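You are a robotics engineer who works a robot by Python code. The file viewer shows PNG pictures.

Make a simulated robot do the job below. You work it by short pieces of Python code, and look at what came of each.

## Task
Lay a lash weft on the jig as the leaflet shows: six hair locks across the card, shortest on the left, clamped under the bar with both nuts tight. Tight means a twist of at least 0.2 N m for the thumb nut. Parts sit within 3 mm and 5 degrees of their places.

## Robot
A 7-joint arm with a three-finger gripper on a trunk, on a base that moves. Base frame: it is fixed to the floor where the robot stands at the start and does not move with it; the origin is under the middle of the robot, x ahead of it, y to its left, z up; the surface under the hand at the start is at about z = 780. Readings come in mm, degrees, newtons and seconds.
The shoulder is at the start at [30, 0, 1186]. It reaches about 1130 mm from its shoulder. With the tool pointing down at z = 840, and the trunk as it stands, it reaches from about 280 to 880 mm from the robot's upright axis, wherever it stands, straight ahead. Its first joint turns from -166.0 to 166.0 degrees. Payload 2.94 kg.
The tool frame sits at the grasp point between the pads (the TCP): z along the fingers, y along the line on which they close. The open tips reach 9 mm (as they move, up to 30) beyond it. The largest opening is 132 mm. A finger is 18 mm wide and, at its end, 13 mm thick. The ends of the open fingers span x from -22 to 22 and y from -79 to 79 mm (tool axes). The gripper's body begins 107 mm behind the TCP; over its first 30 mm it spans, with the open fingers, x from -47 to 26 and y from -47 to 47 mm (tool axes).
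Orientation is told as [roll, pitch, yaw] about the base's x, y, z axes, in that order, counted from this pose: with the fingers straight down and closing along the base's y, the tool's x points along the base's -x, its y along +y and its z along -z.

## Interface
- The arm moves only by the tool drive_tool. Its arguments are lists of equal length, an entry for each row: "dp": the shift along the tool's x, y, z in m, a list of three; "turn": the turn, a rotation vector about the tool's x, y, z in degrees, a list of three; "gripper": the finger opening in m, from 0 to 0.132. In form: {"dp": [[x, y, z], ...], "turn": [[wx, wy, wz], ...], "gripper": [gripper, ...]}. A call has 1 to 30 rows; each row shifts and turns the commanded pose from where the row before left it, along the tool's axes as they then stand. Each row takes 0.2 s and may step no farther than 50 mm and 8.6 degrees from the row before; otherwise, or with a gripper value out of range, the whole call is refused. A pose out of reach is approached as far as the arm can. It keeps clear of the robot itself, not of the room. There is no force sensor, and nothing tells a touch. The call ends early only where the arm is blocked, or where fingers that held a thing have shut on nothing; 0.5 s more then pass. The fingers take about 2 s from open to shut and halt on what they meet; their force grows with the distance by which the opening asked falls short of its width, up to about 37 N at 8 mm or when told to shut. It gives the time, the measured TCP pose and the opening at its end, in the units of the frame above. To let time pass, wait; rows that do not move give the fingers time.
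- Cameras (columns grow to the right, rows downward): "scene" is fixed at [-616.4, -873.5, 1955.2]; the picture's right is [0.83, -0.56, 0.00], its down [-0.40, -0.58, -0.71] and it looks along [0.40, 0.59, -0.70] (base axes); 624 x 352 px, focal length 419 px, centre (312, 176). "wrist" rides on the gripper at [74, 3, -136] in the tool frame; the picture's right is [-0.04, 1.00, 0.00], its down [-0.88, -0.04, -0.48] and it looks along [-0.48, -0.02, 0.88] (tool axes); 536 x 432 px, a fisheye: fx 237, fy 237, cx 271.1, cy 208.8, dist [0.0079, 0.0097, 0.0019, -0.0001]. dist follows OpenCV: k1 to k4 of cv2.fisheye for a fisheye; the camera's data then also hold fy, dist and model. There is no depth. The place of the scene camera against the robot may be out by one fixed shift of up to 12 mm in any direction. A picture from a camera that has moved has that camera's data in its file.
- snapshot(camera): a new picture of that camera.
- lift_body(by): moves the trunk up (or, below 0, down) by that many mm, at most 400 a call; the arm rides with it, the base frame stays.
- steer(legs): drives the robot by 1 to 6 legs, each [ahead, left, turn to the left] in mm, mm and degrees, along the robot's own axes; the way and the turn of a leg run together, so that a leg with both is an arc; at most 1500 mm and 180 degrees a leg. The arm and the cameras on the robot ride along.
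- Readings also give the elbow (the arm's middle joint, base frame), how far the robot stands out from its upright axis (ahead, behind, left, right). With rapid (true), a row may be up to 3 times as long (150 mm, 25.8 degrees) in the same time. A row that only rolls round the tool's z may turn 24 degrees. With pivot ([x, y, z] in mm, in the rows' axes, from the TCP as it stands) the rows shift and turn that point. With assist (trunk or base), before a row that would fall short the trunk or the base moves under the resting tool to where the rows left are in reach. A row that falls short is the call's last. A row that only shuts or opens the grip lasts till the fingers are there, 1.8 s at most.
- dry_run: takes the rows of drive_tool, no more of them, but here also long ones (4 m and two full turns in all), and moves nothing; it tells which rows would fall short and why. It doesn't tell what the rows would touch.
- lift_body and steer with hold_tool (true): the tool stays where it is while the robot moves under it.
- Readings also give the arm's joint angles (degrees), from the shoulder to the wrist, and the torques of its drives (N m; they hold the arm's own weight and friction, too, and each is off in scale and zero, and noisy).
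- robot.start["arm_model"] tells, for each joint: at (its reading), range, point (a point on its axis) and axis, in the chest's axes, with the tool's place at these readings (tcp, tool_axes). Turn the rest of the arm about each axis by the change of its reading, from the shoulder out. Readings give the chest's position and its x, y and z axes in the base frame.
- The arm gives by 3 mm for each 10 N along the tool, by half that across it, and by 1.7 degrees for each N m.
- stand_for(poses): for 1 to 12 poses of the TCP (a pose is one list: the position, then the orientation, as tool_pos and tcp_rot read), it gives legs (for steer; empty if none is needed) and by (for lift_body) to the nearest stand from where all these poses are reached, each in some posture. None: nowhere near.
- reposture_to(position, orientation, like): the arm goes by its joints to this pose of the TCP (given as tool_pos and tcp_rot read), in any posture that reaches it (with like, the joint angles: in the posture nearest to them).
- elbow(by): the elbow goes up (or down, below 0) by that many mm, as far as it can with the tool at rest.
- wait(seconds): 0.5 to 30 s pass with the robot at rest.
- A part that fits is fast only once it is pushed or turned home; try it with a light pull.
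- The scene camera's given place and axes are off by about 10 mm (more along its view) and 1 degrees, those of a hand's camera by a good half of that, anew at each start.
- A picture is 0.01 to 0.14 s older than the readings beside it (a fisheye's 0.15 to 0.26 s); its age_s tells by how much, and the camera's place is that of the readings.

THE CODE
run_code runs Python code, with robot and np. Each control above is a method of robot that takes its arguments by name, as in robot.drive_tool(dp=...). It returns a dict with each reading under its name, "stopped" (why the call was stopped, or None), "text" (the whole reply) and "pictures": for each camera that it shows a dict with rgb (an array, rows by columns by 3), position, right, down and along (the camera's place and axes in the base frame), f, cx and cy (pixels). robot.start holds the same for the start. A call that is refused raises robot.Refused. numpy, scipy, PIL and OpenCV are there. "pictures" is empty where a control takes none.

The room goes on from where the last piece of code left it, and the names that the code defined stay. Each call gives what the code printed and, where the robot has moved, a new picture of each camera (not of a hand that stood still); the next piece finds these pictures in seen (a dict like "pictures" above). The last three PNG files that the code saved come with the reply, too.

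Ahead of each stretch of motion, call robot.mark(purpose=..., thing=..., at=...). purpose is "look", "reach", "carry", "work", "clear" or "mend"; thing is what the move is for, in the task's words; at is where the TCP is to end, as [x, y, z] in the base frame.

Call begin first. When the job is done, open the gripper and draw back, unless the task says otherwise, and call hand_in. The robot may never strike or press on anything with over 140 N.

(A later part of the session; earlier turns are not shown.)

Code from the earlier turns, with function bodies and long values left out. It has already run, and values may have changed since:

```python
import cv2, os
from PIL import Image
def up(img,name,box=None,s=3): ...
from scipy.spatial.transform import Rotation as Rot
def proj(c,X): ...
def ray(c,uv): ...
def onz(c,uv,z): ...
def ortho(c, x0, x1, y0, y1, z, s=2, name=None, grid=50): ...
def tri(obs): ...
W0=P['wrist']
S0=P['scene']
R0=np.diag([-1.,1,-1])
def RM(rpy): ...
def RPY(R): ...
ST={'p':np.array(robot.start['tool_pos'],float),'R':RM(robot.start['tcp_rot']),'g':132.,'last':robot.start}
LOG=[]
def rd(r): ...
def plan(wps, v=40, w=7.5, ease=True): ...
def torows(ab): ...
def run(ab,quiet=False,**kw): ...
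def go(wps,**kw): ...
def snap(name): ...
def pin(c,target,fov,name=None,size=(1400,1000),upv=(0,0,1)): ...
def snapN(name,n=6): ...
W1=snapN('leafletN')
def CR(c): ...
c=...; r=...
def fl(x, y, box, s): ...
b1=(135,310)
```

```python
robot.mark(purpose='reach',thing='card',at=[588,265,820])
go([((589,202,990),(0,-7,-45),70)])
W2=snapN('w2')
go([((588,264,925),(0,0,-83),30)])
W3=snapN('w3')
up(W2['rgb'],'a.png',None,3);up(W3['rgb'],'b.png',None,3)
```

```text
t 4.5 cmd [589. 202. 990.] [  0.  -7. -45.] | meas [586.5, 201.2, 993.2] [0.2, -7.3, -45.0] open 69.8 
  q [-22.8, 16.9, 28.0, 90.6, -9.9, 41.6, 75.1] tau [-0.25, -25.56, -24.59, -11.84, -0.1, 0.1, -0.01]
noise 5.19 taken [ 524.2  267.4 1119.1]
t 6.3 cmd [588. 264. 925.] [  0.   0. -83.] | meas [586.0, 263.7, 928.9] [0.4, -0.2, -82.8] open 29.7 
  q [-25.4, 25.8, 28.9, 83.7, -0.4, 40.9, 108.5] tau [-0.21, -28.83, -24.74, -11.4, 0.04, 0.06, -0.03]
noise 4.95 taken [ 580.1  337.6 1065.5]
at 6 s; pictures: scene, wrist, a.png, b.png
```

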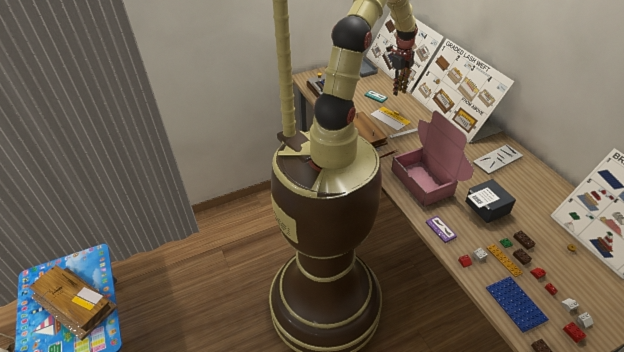

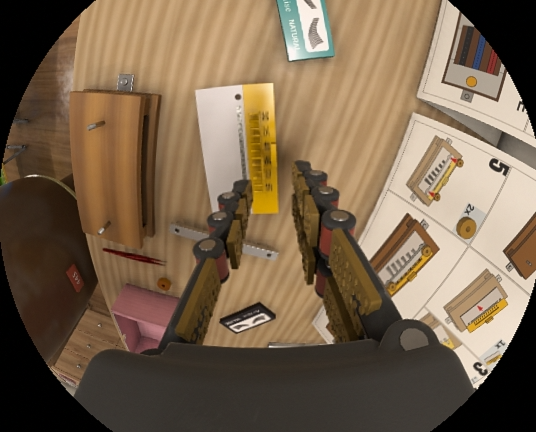

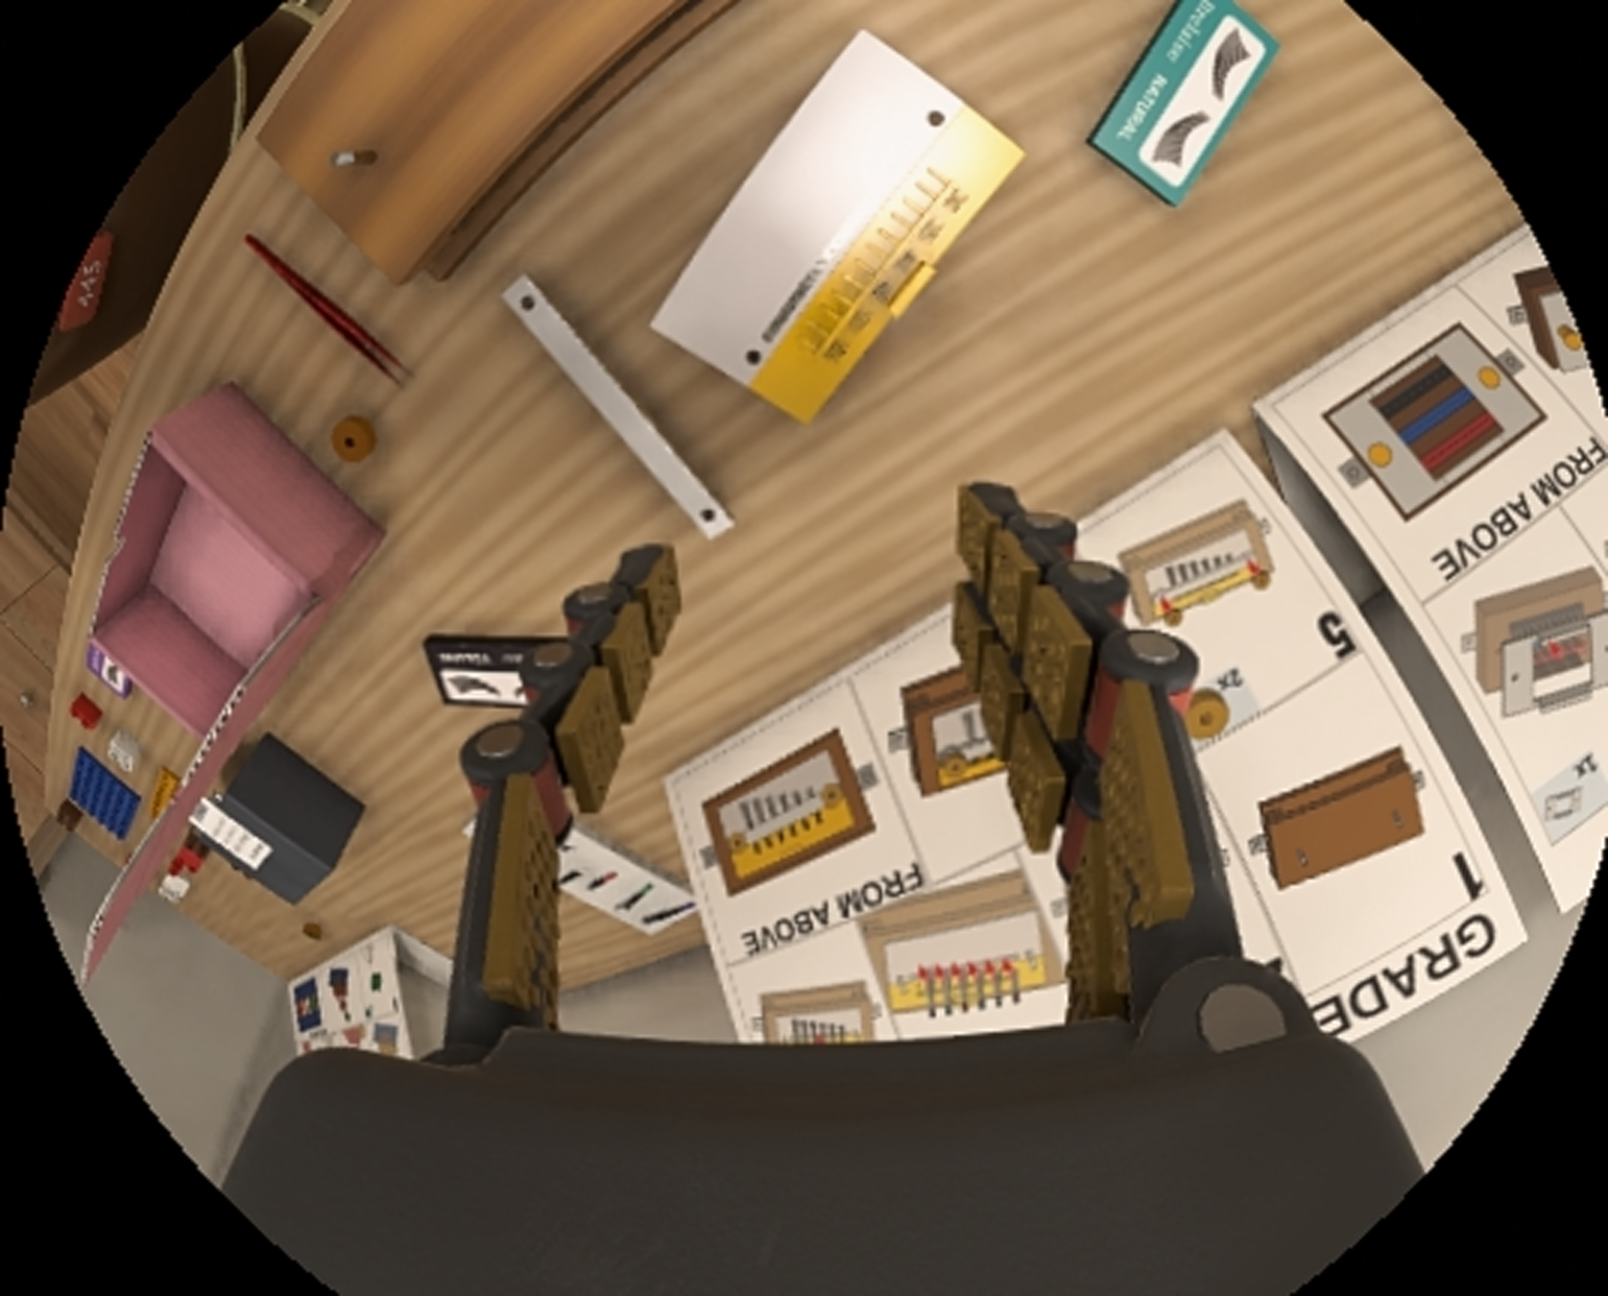

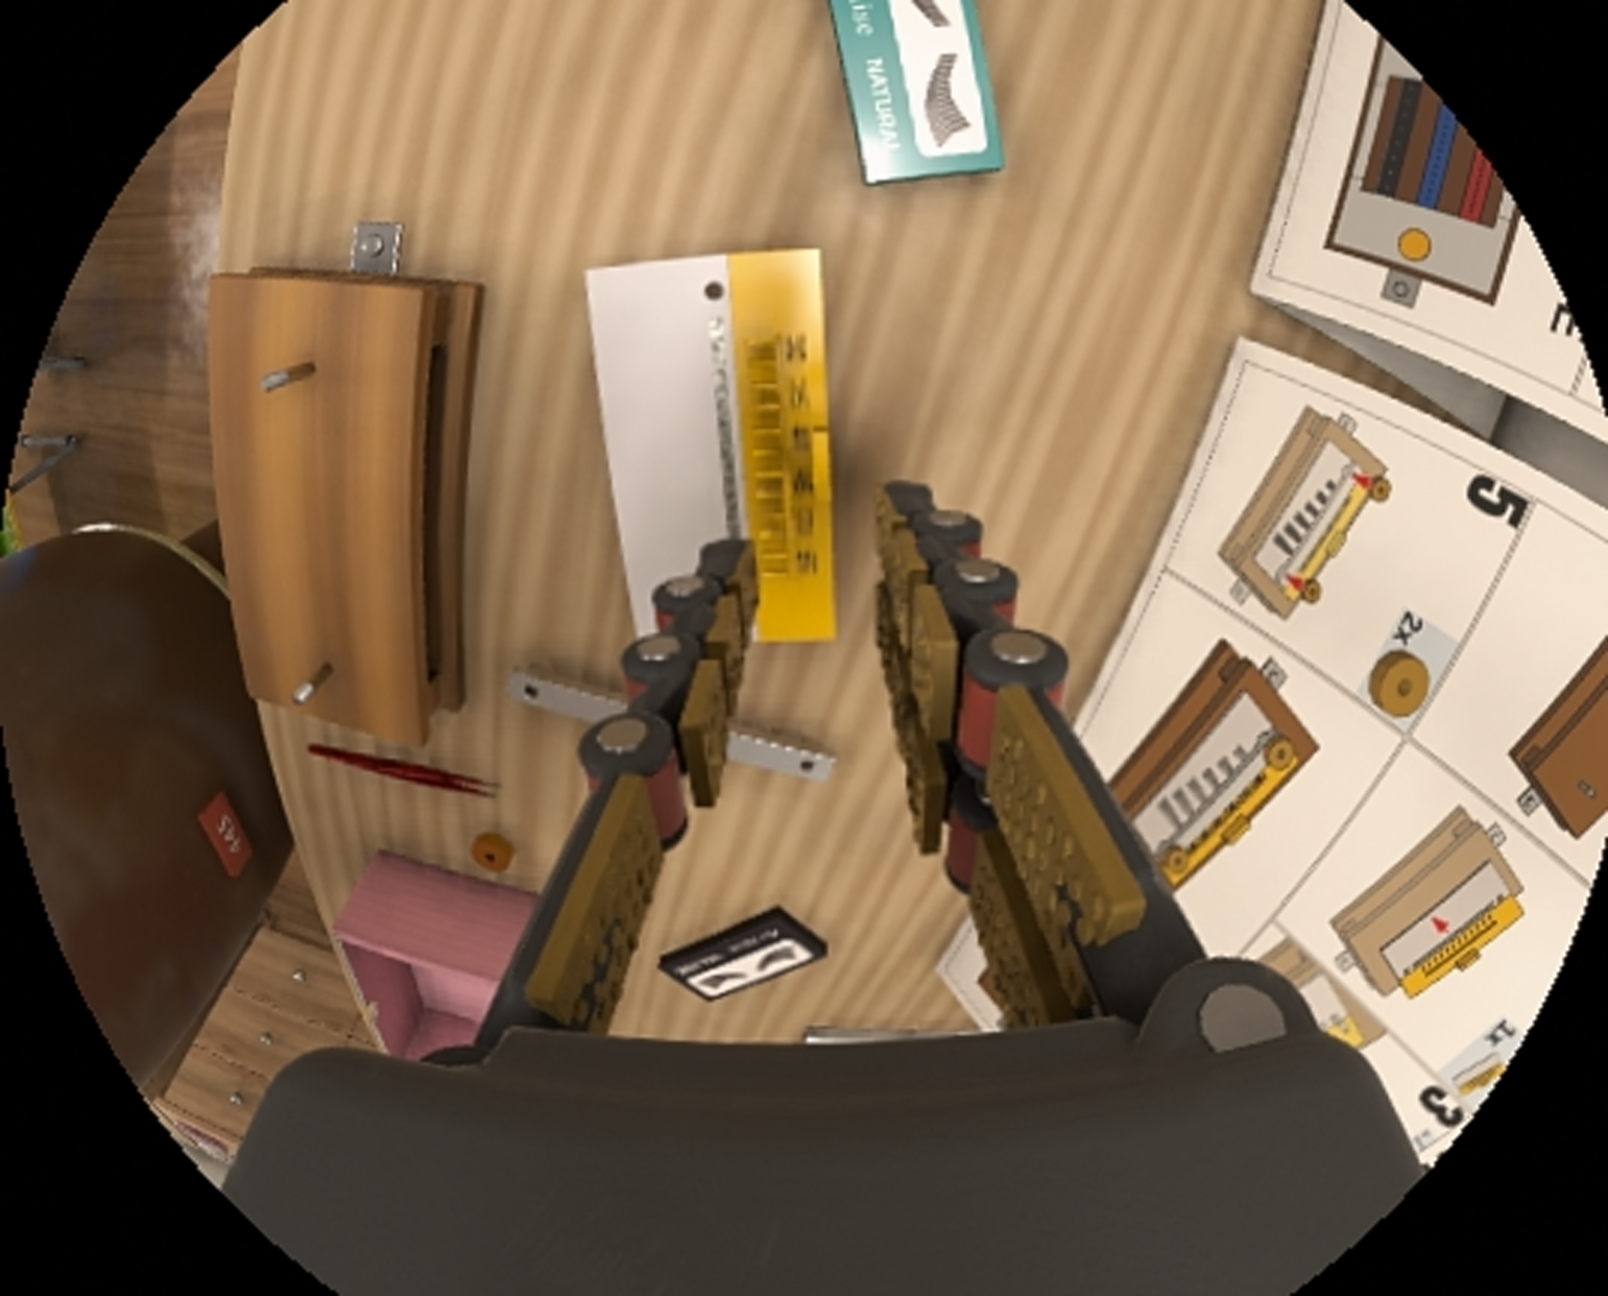

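```python
import time
def snapN(name,n=6,settle=0.5):
    time.sleep(settle)
    cs=[robot.snapshot(camera='wrist') for i in range(n+1)][1:]
    c=dict(cs[-1]['pictures']['wrist']); ims=np.array([x['pictures']['wrist']['rgb'] for x in cs],float)
    c['rgb']=np.round(ims.mean(0)).astype(np.uint8); c['rgbf']=ims.mean(0)
    c['cmd']=(ST['p'].copy(),ST['R'].copy()); c['name']=name; c['rd']=rd(ST['last'])
    print(name,'noise',ims.std(0).mean().round(2), 'pos spread',np.ptp([x['pictures']['wrist']['position'] for x in cs],axis=0))
    LOG.append((name,c,rd(ST['last']))); return c
W3o=W3
W3=snapN('w3b',8)
print(W3o['position'],W3['position'],W3o['along'],W3['along'],np.abs(W3o['rgbf']-W3['rgbf']).mean())
for n,c,r in LOG:
    R=RM(r['tcp_rot']); print(n,R.T@(c['position']-r['tool_pos']),(R.T@CR(c)).round(4).tolist())
ims=[ortho(c,280,720,-120,500,786,1.3,None) for c in (W0,W1,W2,W3)]
Image.fromarray(np.vstack([np.hstack(ims[:2]),np.hstack(ims[2:])])).save('a.png')
up(W3['rgb'],'b.png',(180,70,360,230),8)
up(W2['rgb'],'c.png',(200,0,360,150),8)
```

```text
w3b noise 4.91 pos spread [0. 0. 0.]
[ 580.1  337.6 1065.5] [ 580.1  337.6 1065.5] [ 0.0445 -0.4763 -0.8781] [ 0.0445 -0.4763 -0.8781] 1.7704915574519378
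start [  76.07915492    4.         -137.13526967] [[-0.0429, -0.8775, -0.4776], [0.9991, -0.0374, -0.021], [0.0005, -0.4781, 0.8783]]
leaflet [  74.47438075    2.14678311 -136.96308968] [[-0.042, -0.8788, -0.4753], [0.9991, -0.0376, -0.0186], [-0.0015, -0.4756, 0.8797]]
leafletN [  74.47438075    2.14678311 -136.96308968] [[-0.042, -0.8788, -0.4753], [0.9991, -0.0376, -0.0186], [-0.0015, -0.4756, 0.8797]]
w2 [  74.1292901     3.2339118  -136.41455261] [[-0.0429, -0.8792, -0.4745], [0.9991, -0.0381, -0.02], [-0.0006, -0.4749, 0.8801]]
w3 [  73.57946834    4.3640052  -136.83054227] [[-0.0442, -0.8788, -0.4751], [0.999, -0.0385, -0.0217], [0.0006, -0.4756, 0.8796]]
w3b [  73.57946834    4.3640052  -136.83054227] [[-0.0442, -0.8788, -0.4751], [0.999, -0.0385, -0.0217], [0.0006, -0.4756, 0.8796]]
at 6 s; pictures: a.png, b.png, c.png
```

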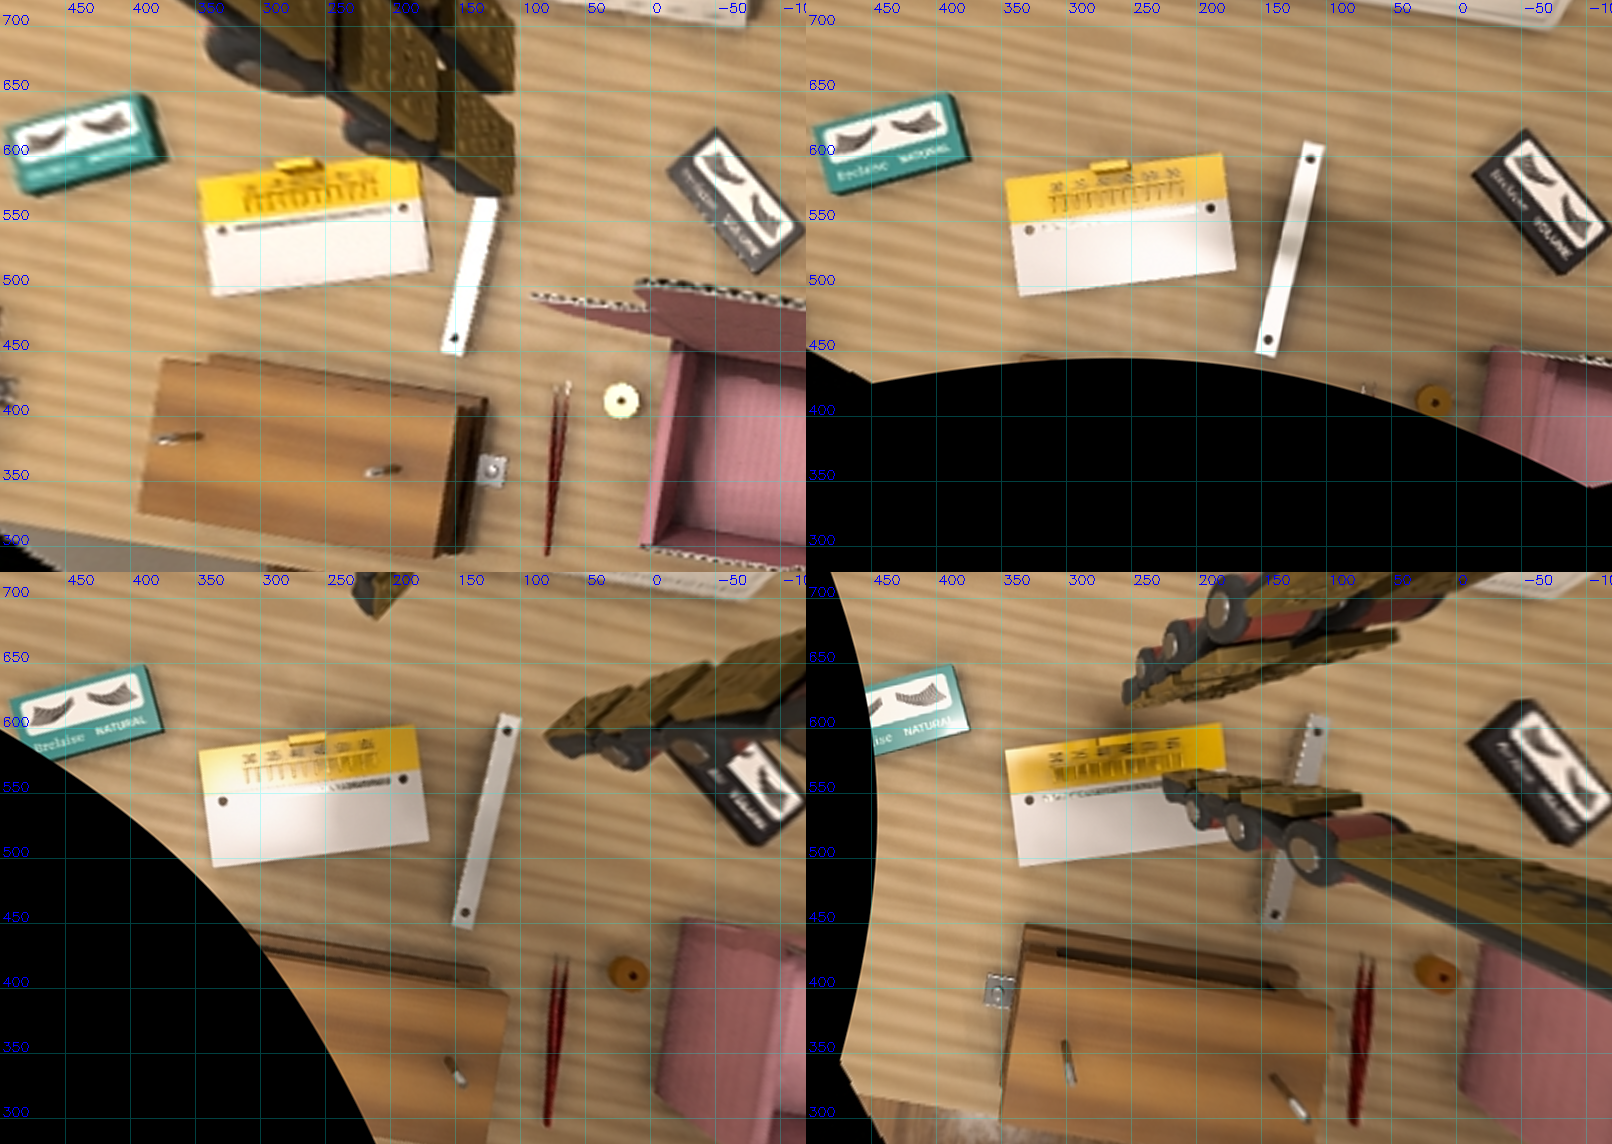

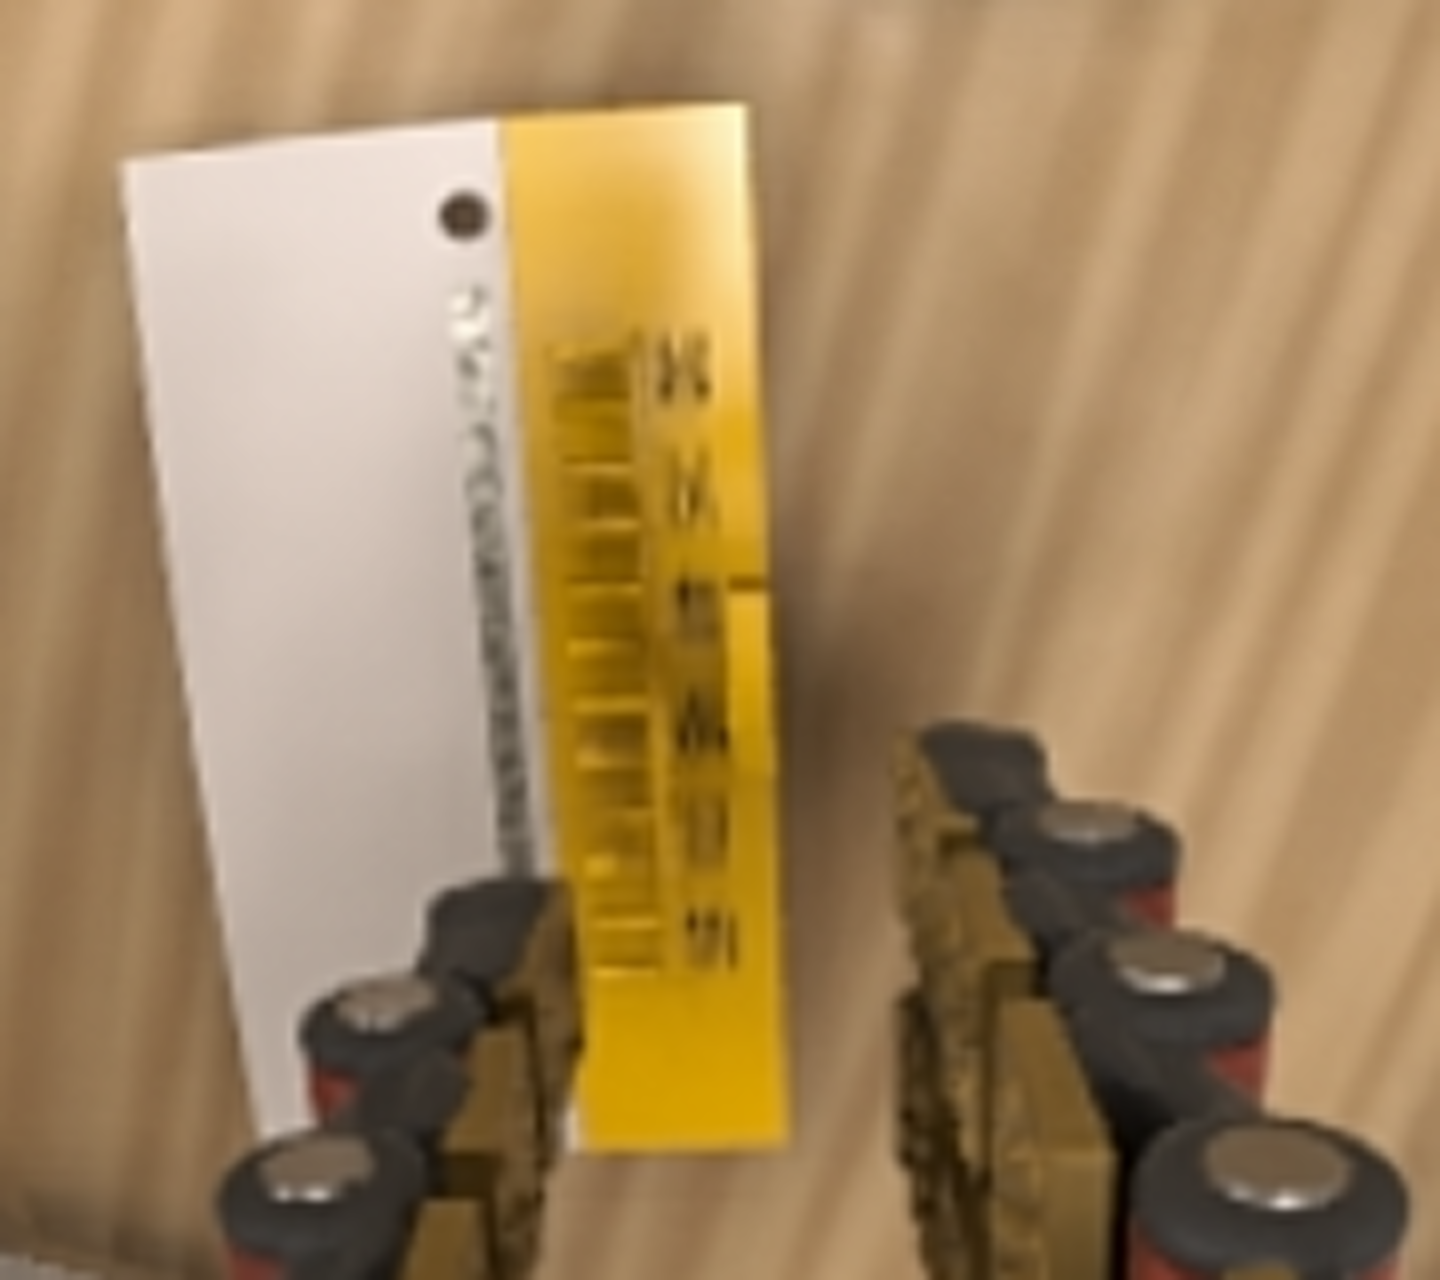

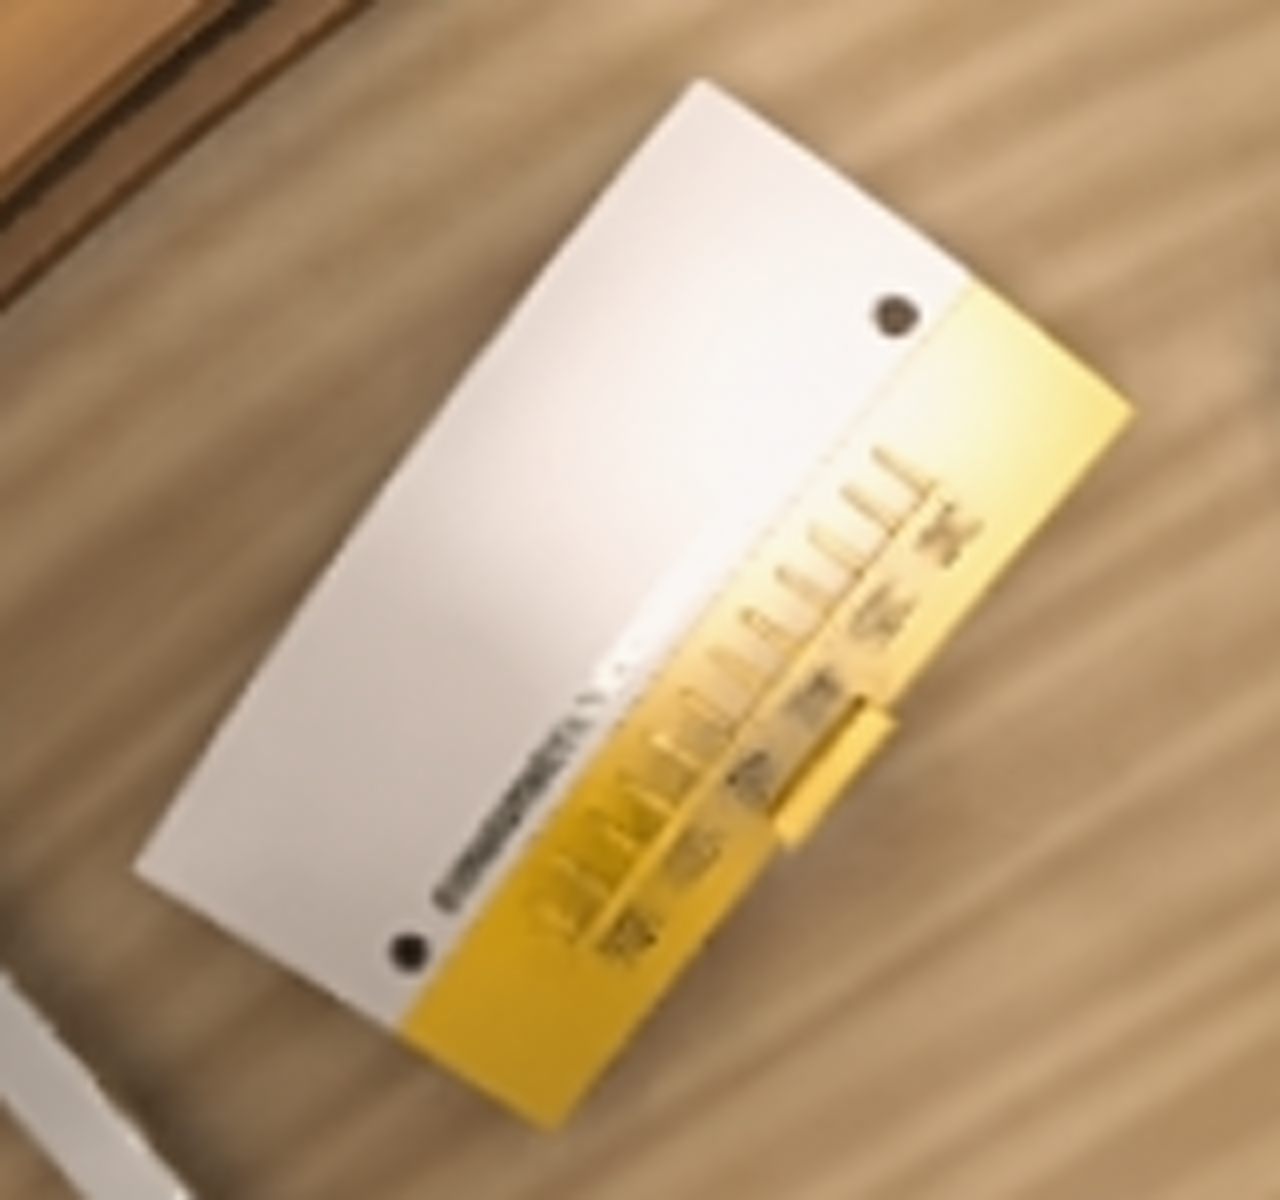

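```python
from scipy.optimize import least_squares
def gray(c):
    if 'g' not in c: c['g']=np.asarray(c.get('rgbf',c['rgb']),np.float32).mean(2)
    return c['g']
def patch(c,X,n,r,s):
    n=np.array(n,float); n/=np.linalg.norm(n); a=np.cross([0,1.,0],n); a/=np.linalg.norm(a); b=np.cross(n,a)
    k=int(round(r*s)); t=np.arange(-k,k+1)/s
    A,B=np.meshgrid(t,t,indexing='ij'); uv=proj(c,X+A[...,None]*a+B[...,None]*b).astype(np.float32)
    return cv2.remap(gray(c),uv[...,0],uv[...,1],cv2.INTER_CUBIC),a,b,uv
def inview(uv): 
    return (uv[...,0].min()>2)&(uv[...,0].max()<533)&(uv[...,1].min()>1)&(uv[...,1].max()<340)&(np.hypot(uv[...,0]-271,uv[...,1]-209).max()<268)
def match(cref,c,X,n,r,sr=5,s=3):
    T,a,b,uv=patch(cref,X,n,r,s); 
    _,_,_,uv2=patch(c,X,n,r,s)
    if not(inview(uv) and inview(uv2)): return None
    I,_,_,_=patch(c,X,n,r+sr,s)
    hp=lambda z: cv2.GaussianBlur(z,(0,0),1.5)
    m=cv2.matchTemplate(hp(I),hp(T),cv2.TM_CCOEFF_NORMED); i,j=np.unravel_index(m.argmax(),m.shape)
    if i in(0,m.shape[0]-1) or j in(0,m.shape[1]-1): return None
    gg=np.array([m[i+1,j]-m[i-1,j],m[i,j+1]-m[i,j-1]])/2
    hxy=(m[i+1,j+1]+m[i-1,j-1]-m[i+1,j-1]-m[i-1,j+1])/4
    H=np.array([[m[i+1,j]+m[i-1,j]-2*m[i,j],hxy],[hxy,m[i,j+1]+m[i,j-1]-2*m[i,j]]])
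    ev=np.linalg.eigvalsh(-H)
    if ev[0]<=0 or ev[1]/ev[0]>8: return None
    d=-np.linalg.solve(H,gg); o=(np.array([i,j])+d-(m.shape[0]-1)/2)/s
    return proj(c,X+o[0]*a+o[1]*b),m[i,j]
def track(X,n,r,views,ref,thr=.88,sr=5):
    X=np.array(X,float); uv0=proj(views[ref],X)
    for it in range(2):
        obs={ref:uv0}
        for k,c in views.items():
            if k==ref: continue
            m=match(views[ref],c,X,n,r,sr)
            if m and m[1]>thr: obs[k]=m[0]
        if len(obs)<2: return None
        Y,_=tri([(views[k],u) for k,u in obs.items()])
        d=ray(views[ref],uv0); X=views[ref]['position']+d*((Y-views[ref]['position'])@d)
    return Y,obs
V={'w0':W0,'w1':W1,'w2':W2,'w3':W3}
z3=lambda x,y:((x+.5)/3-.5,(y+.5)/3-.5)
# leaflet plane
a=tri([(W2,z3(1207,716)),(W3,z3(1402,686)),(W1,fl(579,597,(0,0),3))]);b=tri([(W2,z3(1226,430)),(W3,z3(1240,337))]);c_=tri([(W2,z3(668,775)),(W1,fl(1087,786,(0,0),3)),(W0,fl(752,610,(0,0),3))])
print(a,b,c_)
nL=np.cross(b[0]-c_[0],a[0]-c_[0]); nL/=np.linalg.norm(nL); nL*=np.sign(nL[2]); pL=a[0]; print(nL)
FE=[]
def onplane(c,uv,p,n):
    d=ray(c,np.array(uv,float)); return c['position']+d*((p-c['position'])@n)/(d@n)
for ref in('w2','w3','w1'):
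    c=V[ref]; pts=cv2.goodFeaturesToTrack(gray(c),400,0.02,9)[:,0]
    for uv in pts:
        X=onplane(c,uv,pL,nL)
        if 795<X[2]<980 and -60<X[1]<740 and X[0]>690: FE.append((X,nL,12,ref))
for uv,z,r in[((935,118),786,7),((753,357),786,7),((527,302),796,6),((708,514),796,6),((349,442),800,8),((863,31),785,8),((651,325),785,8),((1025,153),785,8),((807,424),785,8),((1230,60),796,14),((1180,140),796,14),((1142,105),796,12),((1200,25),796,12)]:
    FE.append((onz(W2,np.array(z3(*uv)),z),(0,0,1),r,'w2'))
for uv in[(1130,935),(1197,975)]: FE.append((onz(W1,np.array(fl(*uv,(0,0),3)),796),(0,0,1),14,'w1'))
TR=[track(X,n,r,V,ref) for X,n,r,ref in FE]
print(len(FE),sum(t is not None for t in TR))
for t in TR[-15:]: print(None if t is None else (t[0].round(1),list(t[1])))
```

```text
(array([811.59466062, 238.14732883, 894.85046693]), [array([-0.8,  0.5]), array([-0.4, -0.8]), array([0.6, 0.4])]) (array([758.98023107, 340.81154771, 794.30194702]), [array([ 0.3, -0.2]), array([-0.2,  0.3])]) (array([700.25854131, -73.70970185, 782.69832687]), [array([-0.5,  0.5]), array([1. , 0.6]), array([-0.3, -0.9])])
[-0.83422824  0.10301396  0.54171152]
378 216
(array([543.1, 328.2, 786.1]), ['w2', 'w0', 'w1', 'w3'])
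(array([560.2, 189.2, 786. ]), ['w2', 'w0', 'w1'])
(array([459.1, 145.2, 794.2]), ['w2', 'w0', 'w1', 'w3'])
(array([595.9, 112.9, 792.8]), ['w2', 'w1', 'w3'])
(array([412.1,  19.5, 794.6]), ['w2', 'w0', 'w3'])
(array([493.5, 335.5, 785.8]), ['w2', 'w0', 'w1', 'w3'])
(array([512.9, 170.5, 786.6]), ['w2', 'w0', 'w1'])
(array([582.1, 347. , 787.1]), ['w2', 'w0', 'w1', 'w3'])
None
(array([608.8, 456.5, 795.9]), ['w2', 'w1'])
(array([623.3, 409.3, 793. ]), ['w2', 'w0', 'w1', 'w3'])
None
None
(array([588. , -57.1, 791.4]), ['w1', 'w0', 'w3'])
(array([551.7, -90.3, 791. ]), ['w1', 'w0', 'w2', 'w3'])
at 6 s; pictures: none, as the robot has not moved
```

```python
from scipy.sparse import lil_matrix
def corr(c,h,e=np.zeros(6)):
    R=CR(c); U,_,Vt=np.linalg.svd(R); R=U@Vt
    p=c['position']+R@h[:3]+e[:3]; R=Rot.from_rotvec(np.radians(e[3:])).as_matrix()@R@Rot.from_rotvec(np.radians(h[3:6])).as_matrix()
    d=dict(c); d.update(position=p,right=R[:,0],down=R[:,1],along=R[:,2]); return d
def BA(V,TR,sp=.5,sr=.08,spx=.15,h0=None):
    TR=[t for t in TR if t is not None]; keys=list(V); nv=len(keys); npt=len(TR)
    idx={k:np.array([i for i,t in enumerate(TR) if k in t[1]],int) for k in keys}
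    uvs={k:np.array([t[1][k] for t in TR if k in t[1]]).reshape(-1,2) for k in keys}
    def solvepts(cs):
        A=np.zeros((npt,3,3));b=np.zeros((npt,3))
        X0=np.array([t[0] for t in TR])
        for k in keys:
            if not len(idx[k]): continue
            d=ray(cs[k],uvs[k]); w=1/np.sum((X0[idx[k]]-cs[k]['position'])**2,1)
            M=(np.eye(3)-d[:,:,None]*d[:,None,:])*w[:,None,None]; A[idx[k]]+=M; b[idx[k]]+=M@cs[k]['position']
        return np.linalg.solve(A,b[...,None])[...,0]
    def f(x,full=False):
        cs={k:corr(V[k],x[:6],x[6+6*i:12+6*i]) for i,k in enumerate(keys)}
        X=solvepts(cs)
        r=np.concatenate([(proj(cs[k],X[idx[k]])-uvs[k]).ravel() for k in keys])
        if full: return cs,X,r
        r=r/spx; r=np.sign(r)*np.sqrt(2.25*np.log1p(r*r/2.25))
        return np.concatenate([r,x[:3]/4,x[3:6]/.5,x[6:]/np.tile([sp]*3+[sr]*3,nv)])
    x0=np.zeros(6+6*nv)
    if h0 is not None: x0[:6]=h0
    s=least_squares(f,x0,diff_step=None,x_scale=np.tile([1,1,1,.1,.1,.1],nv+1))
    cs,X,r=f(s.x,True); C=np.linalg.inv(s.jac.T@s.jac)
    print('cost',round(s.cost,1),'med res',np.median(np.abs(r)).round(3),'h',s.x[:6].round(2),'+-',np.sqrt(np.diag(C))[:6].round(2))
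    for i,k in enumerate(keys): print(' ',k,len(idx[k]),s.x[6+6*i:12+6*i].round(2))
    return s.x[:6],cs,X
h,cs,X=BA(V,TR,.01,.002)
h,cs,X=BA(V,TR,.6,.1)
print(X[-12:].round(1))
```

```text
cost 343.1 med res 0.068 h [-1.33  0.07  4.62  0.22  0.18  0.21] +- [0.26 0.46 0.48 0.03 0.03 0.03]
  w0 112 [ 0. -0.  0.  0. -0. -0.]
  w1 182 [-0.    0.01  0.    0.    0.    0.  ]
  w2 152 [-0.01 -0.02 -0.   -0.    0.   -0.  ]
  w3 124 [ 0.01  0.01  0.    0.   -0.    0.  ]
cost 145.8 med res 0.023 h [ 0.15  3.56  1.07 -0.07 -0.04 -0.32] +- [1.26 2.22 2.68 0.1  0.15 0.21]
  w0 112 [ 0.17 -0.48 -0.26  0.11 -0.01 -0.07]
  w1 182 [-0.04  0.99 -0.26 -0.18  0.07  0.02]
  w2 152 [-0.32 -0.69  0.01  0.05 -0.01  0.01]
  w3 124 [ 0.19  0.17  0.51 -0.06 -0.02  0.01]
[[544.3 323.8 790.8]
 [562.2 186.4 790.3]
 [462.  142.4 799.1]
 [597.1 111.6 798.8]
 [415.7  17.4 799.7]
 [495.3 330.7 790.7]
 [515.5 167.6 791. ]
 [582.8 342.6 791.2]
 [609.2 451.8 798.5]
 [623.2 404.2 797.4]
 [590.5 -57.8 796.2]
 [554.5 -90.8 796.2]]
at 6 s; pictures: none, as the robot has not moved
```

```python
def zoom(c,box,s,name=None,gamma=1.,pts=None,tick=10):
    img=np.asarray(c.get('rgbf',c['rgb']),np.float32)[box[1]:box[3],box[0]:box[2]]
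    img=255*(np.clip(img,0,255)/255)**gamma
    im=np.clip(cv2.resize(img,None,fx=s,fy=s,interpolation=cv2.INTER_CUBIC),0,255).astype(np.uint8)
    T=lambda u,v:(int(round((u-box[0]+.5)*s-.5)),int(round((v-box[1]+.5)*s-.5)))
    for u in range(int(np.ceil(box[0]/tick)*tick),box[2],tick):
        x=T(u,0)[0]; cv2.line(im,(x,0),(x,8),(0,0,255),1); cv2.putText(im,str(u),(x+2,20),0,.4,(0,0,255),1)
    for v in range(int(np.ceil(box[1]/tick)*tick),box[3],tick):
        y=T(0,v)[1]; cv2.line(im,(0,y),(8,y),(0,0,255),1); cv2.putText(im,str(v),(10,y+4),0,.4,(0,0,255),1)
    if pts is not None:
        for u,v in np.reshape(pts,(-1,2)): cv2.circle(im,T(u,v),1,(0,255,255),-1)
    if name: Image.fromarray(im).save(name)
    return im
def uz(x,y,box,s): return np.array([box[0]+(x+.5)/s-.5,box[1]+(y+.5)/s-.5])
zoom(W1,(80,180,190,300),10,'a.png',.6);zoom(W1,(355,160,485,280),10,'b.png',.6);zoom(W3,(185,150,365,290),8,'c.png',.6);
```

```text
at 6 s; pictures: a.png, b.png, c.png
```

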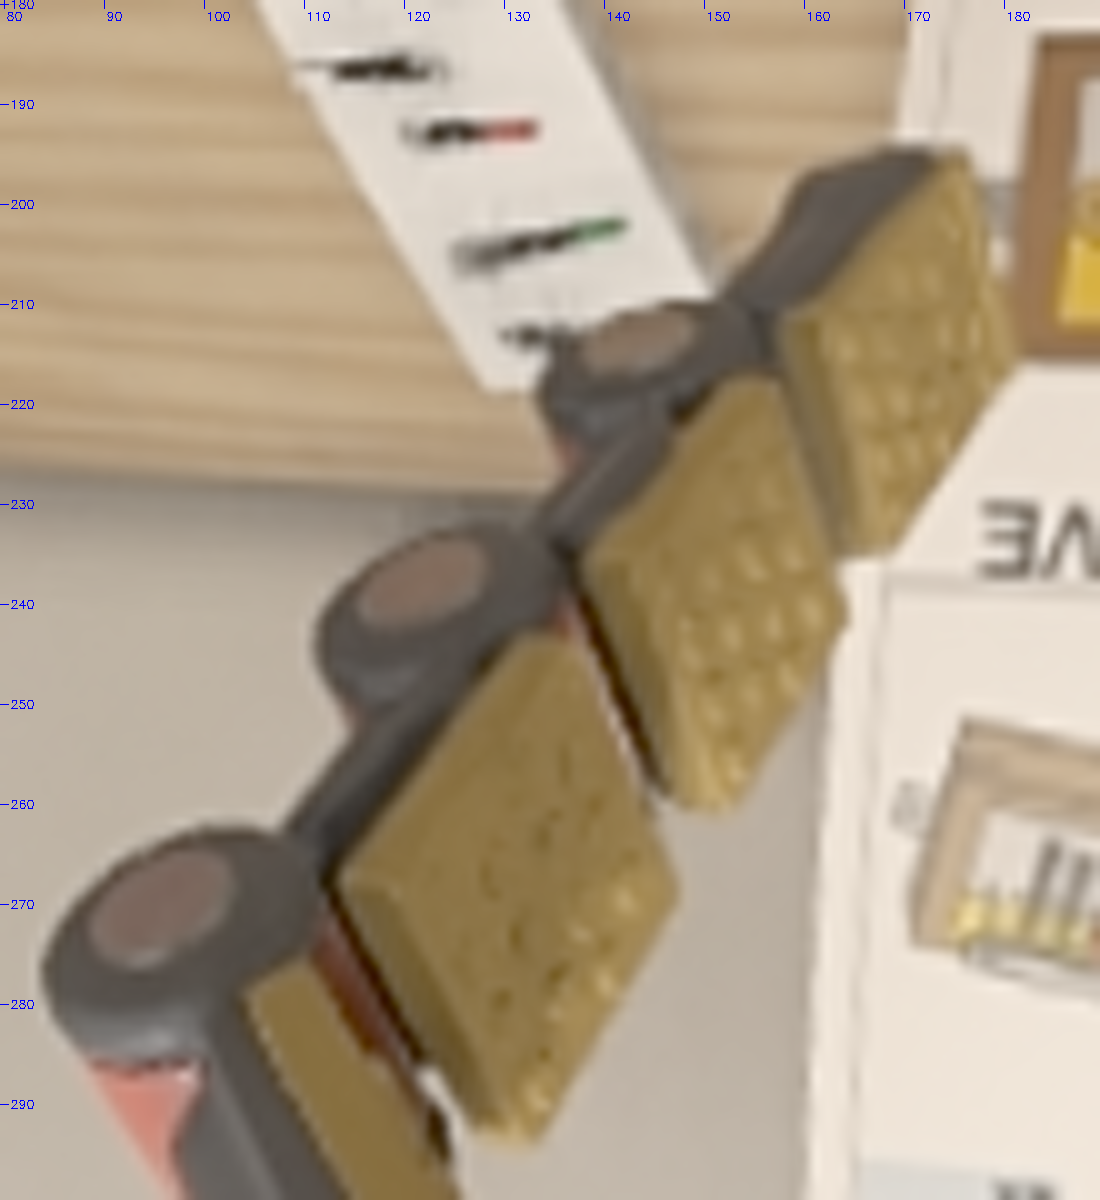

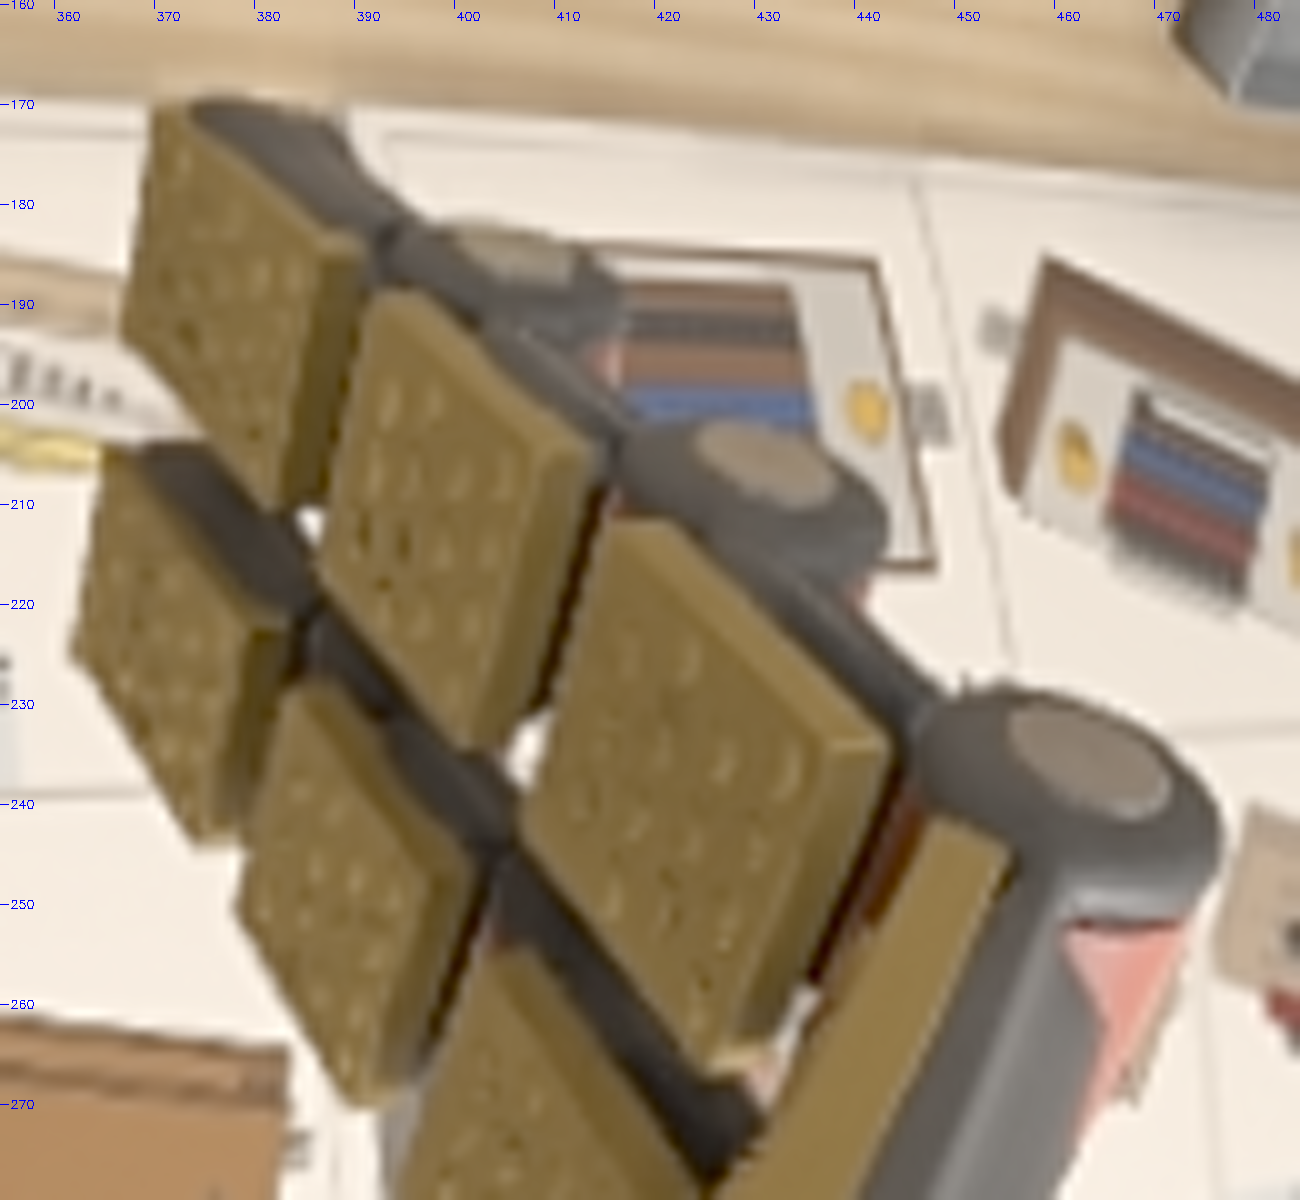

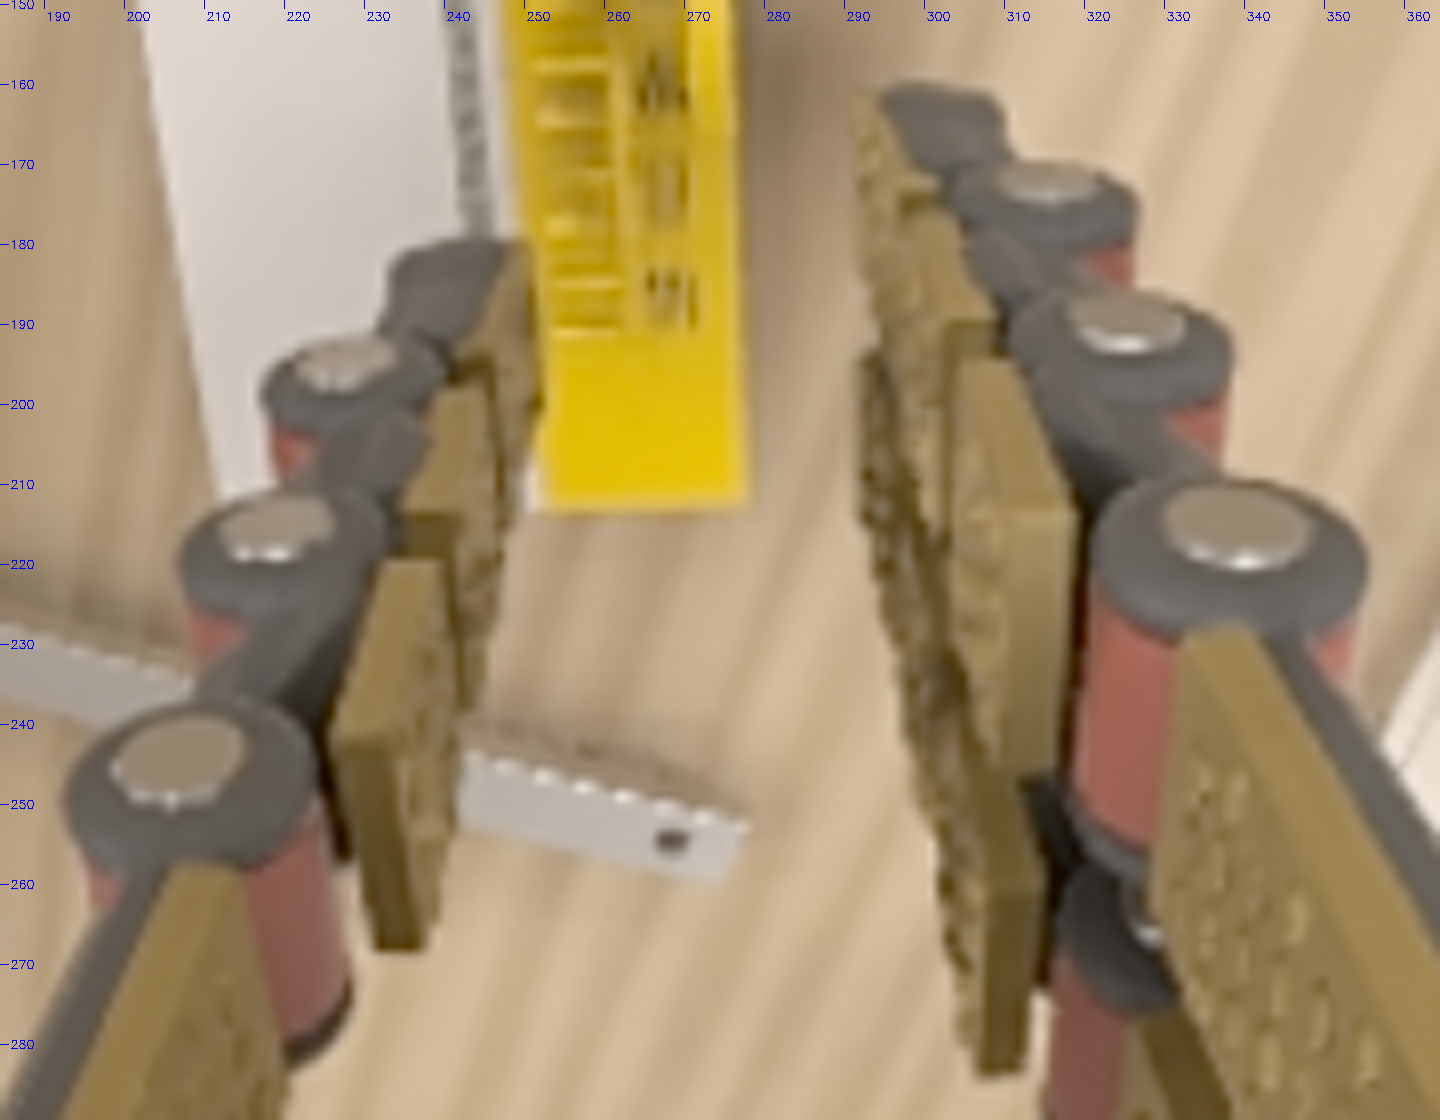

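```python
tN=np.array([74.1,3.2,-136.3])
RN=Rot.from_matrix([RM(r['tcp_rot']).T@CR(c) for n,c,r in LOG if n in('start','leafletN','w2','w3')]).mean().as_matrix()
def toolcam(h):
    c=dict(W0); c.update(position=tN,right=RN[:,0],down=RN[:,1],along=RN[:,2]); return corr(c,h)
bA=(80,180);bB=(355,160);bC=(185,150)
FO=[] # kind, g index, side, param, uv
for x,p in[(9,(965,152)),(-9,(1020,368))]: FO.append(('tip',0,-1,x,uz(*p,bA,10)))
for x,p in[(22,(155,103)),(4,(120,335)),(-4,(105,445)),(-22,(70,655))]: FO.append(('tip',0,1,x,uz(*p,bB,10)))
for s_,x,p in[(-1,9,(533,242)),(-1,-9,(543,405)),(1,22,(853,88)),(1,-4,(860,355))]: FO.append(('tip',2,s_,x,uz(*p,bC,8)))
for i in range(3):
    FO.append(('cap',0,-1,i,uz(*[(638,340),(421,579),(162,902)][i],bA,10)))
    FO.append(('cap',0,1,i,uz(*[(515,253),(764,463),(1090,762)][i],bB,10)))
    FO.append(('cap',2,-1,i,uz(*[(346,361),(276,522),(178,758)][i],bC,8)))
    FO.append(('cap',2,1,i,uz(*[(1049,181),(1130,319),(1237,524)][i],bC,8)))
    FO.append(('cap',1,-1,i,uz(*[(590,596),(553,657),(498,740)][i],(0,0),3)))
    FO.append(('cap',1,1,i,uz(*[(1048,521),(1085,575),(1150,649)][i],(0,0),3)))
GS=[132,69.8,29.7]
def fpts(q):
    zt=[9,q[0],q[1]]; o=[]
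    for k,gi,s_,a,uv in FO:
        if k=='tip':
            cen={9:0,-9:0,22:1,4:1,-4:-1,-22:-1}[a]; o.append([cen*q[9]+np.sign(a-13*cen)*q[10],s_*GS[gi]/2,zt[gi]])
        else: o.append([q[2]+(q[9] if s_>0 else 0),s_*(GS[gi]/2+q[3+a]),zt[gi]-q[6+a]])
    return np.array(o)
FU=np.array([f[4] for f in FO])
def fres(x):
    return np.concatenate([(proj(toolcam(x[:6]),fpts(x[6:]))-FU).ravel()/.35,x[:3]/4,x[3:6]/.5,[(x[15]-13)/.5,(x[16]-9)/.5]])
s=least_squares(fres,np.r_[np.zeros(6),25,29,10,10,10,10,25,45,70,13,9],loss='soft_l1')
C=np.linalg.inv(s.jac.T@s.jac)
print(s.x.round(2),np.sqrt(np.diag(C)).round(2)); print((proj(toolcam(s.x[:6]),fpts(s.x[6:]))-FU).round(1).tolist())
print(toolcam(s.x[:6])['position'])
hF=s.x[:6];CF=C[:6,:6];qF=s.x[6:]
```

```text
[-0.23  0.41  4.52 -0.08 -0.09 -0.2  27.96 30.31  9.2  13.07 13.54 14.16
 26.96 53.06 79.26 12.97  8.64] [0.31 0.72 0.32 0.25 0.11 0.06 0.31 0.3  0.37 0.28 0.24 0.18 0.58 0.45
 0.43 0.13 0.12]
[[0.3, -0.2], [-0.1, -0.3], [-0.1, 0.0], [0.3, 0.4], [0.1, 0.5], [0.1, 0.1], [0.0, -0.6], [0.5, -0.0], [0.2, 0.3], [-0.5, -0.2], [-0.3, 0.0], [0.1, 0.0], [-0.2, 0.1], [0.2, 0.2], [0.7, -0.6], [-0.9, -0.0], [0.3, 0.3], [-0.2, 0.0], [-0.1, 0.4], [-0.5, 0.2], [-0.3, -0.3], [1.8, -0.7], [-0.2, 0.2], [-0.8, -0.3], [0.1, -0.1], [-0.2, -0.0], [-0.0, 0.7], [1.1, -0.1]]
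[  71.59375406    2.85917652 -132.51866322]
at 6 s; pictures: none, as the robot has not moved
```

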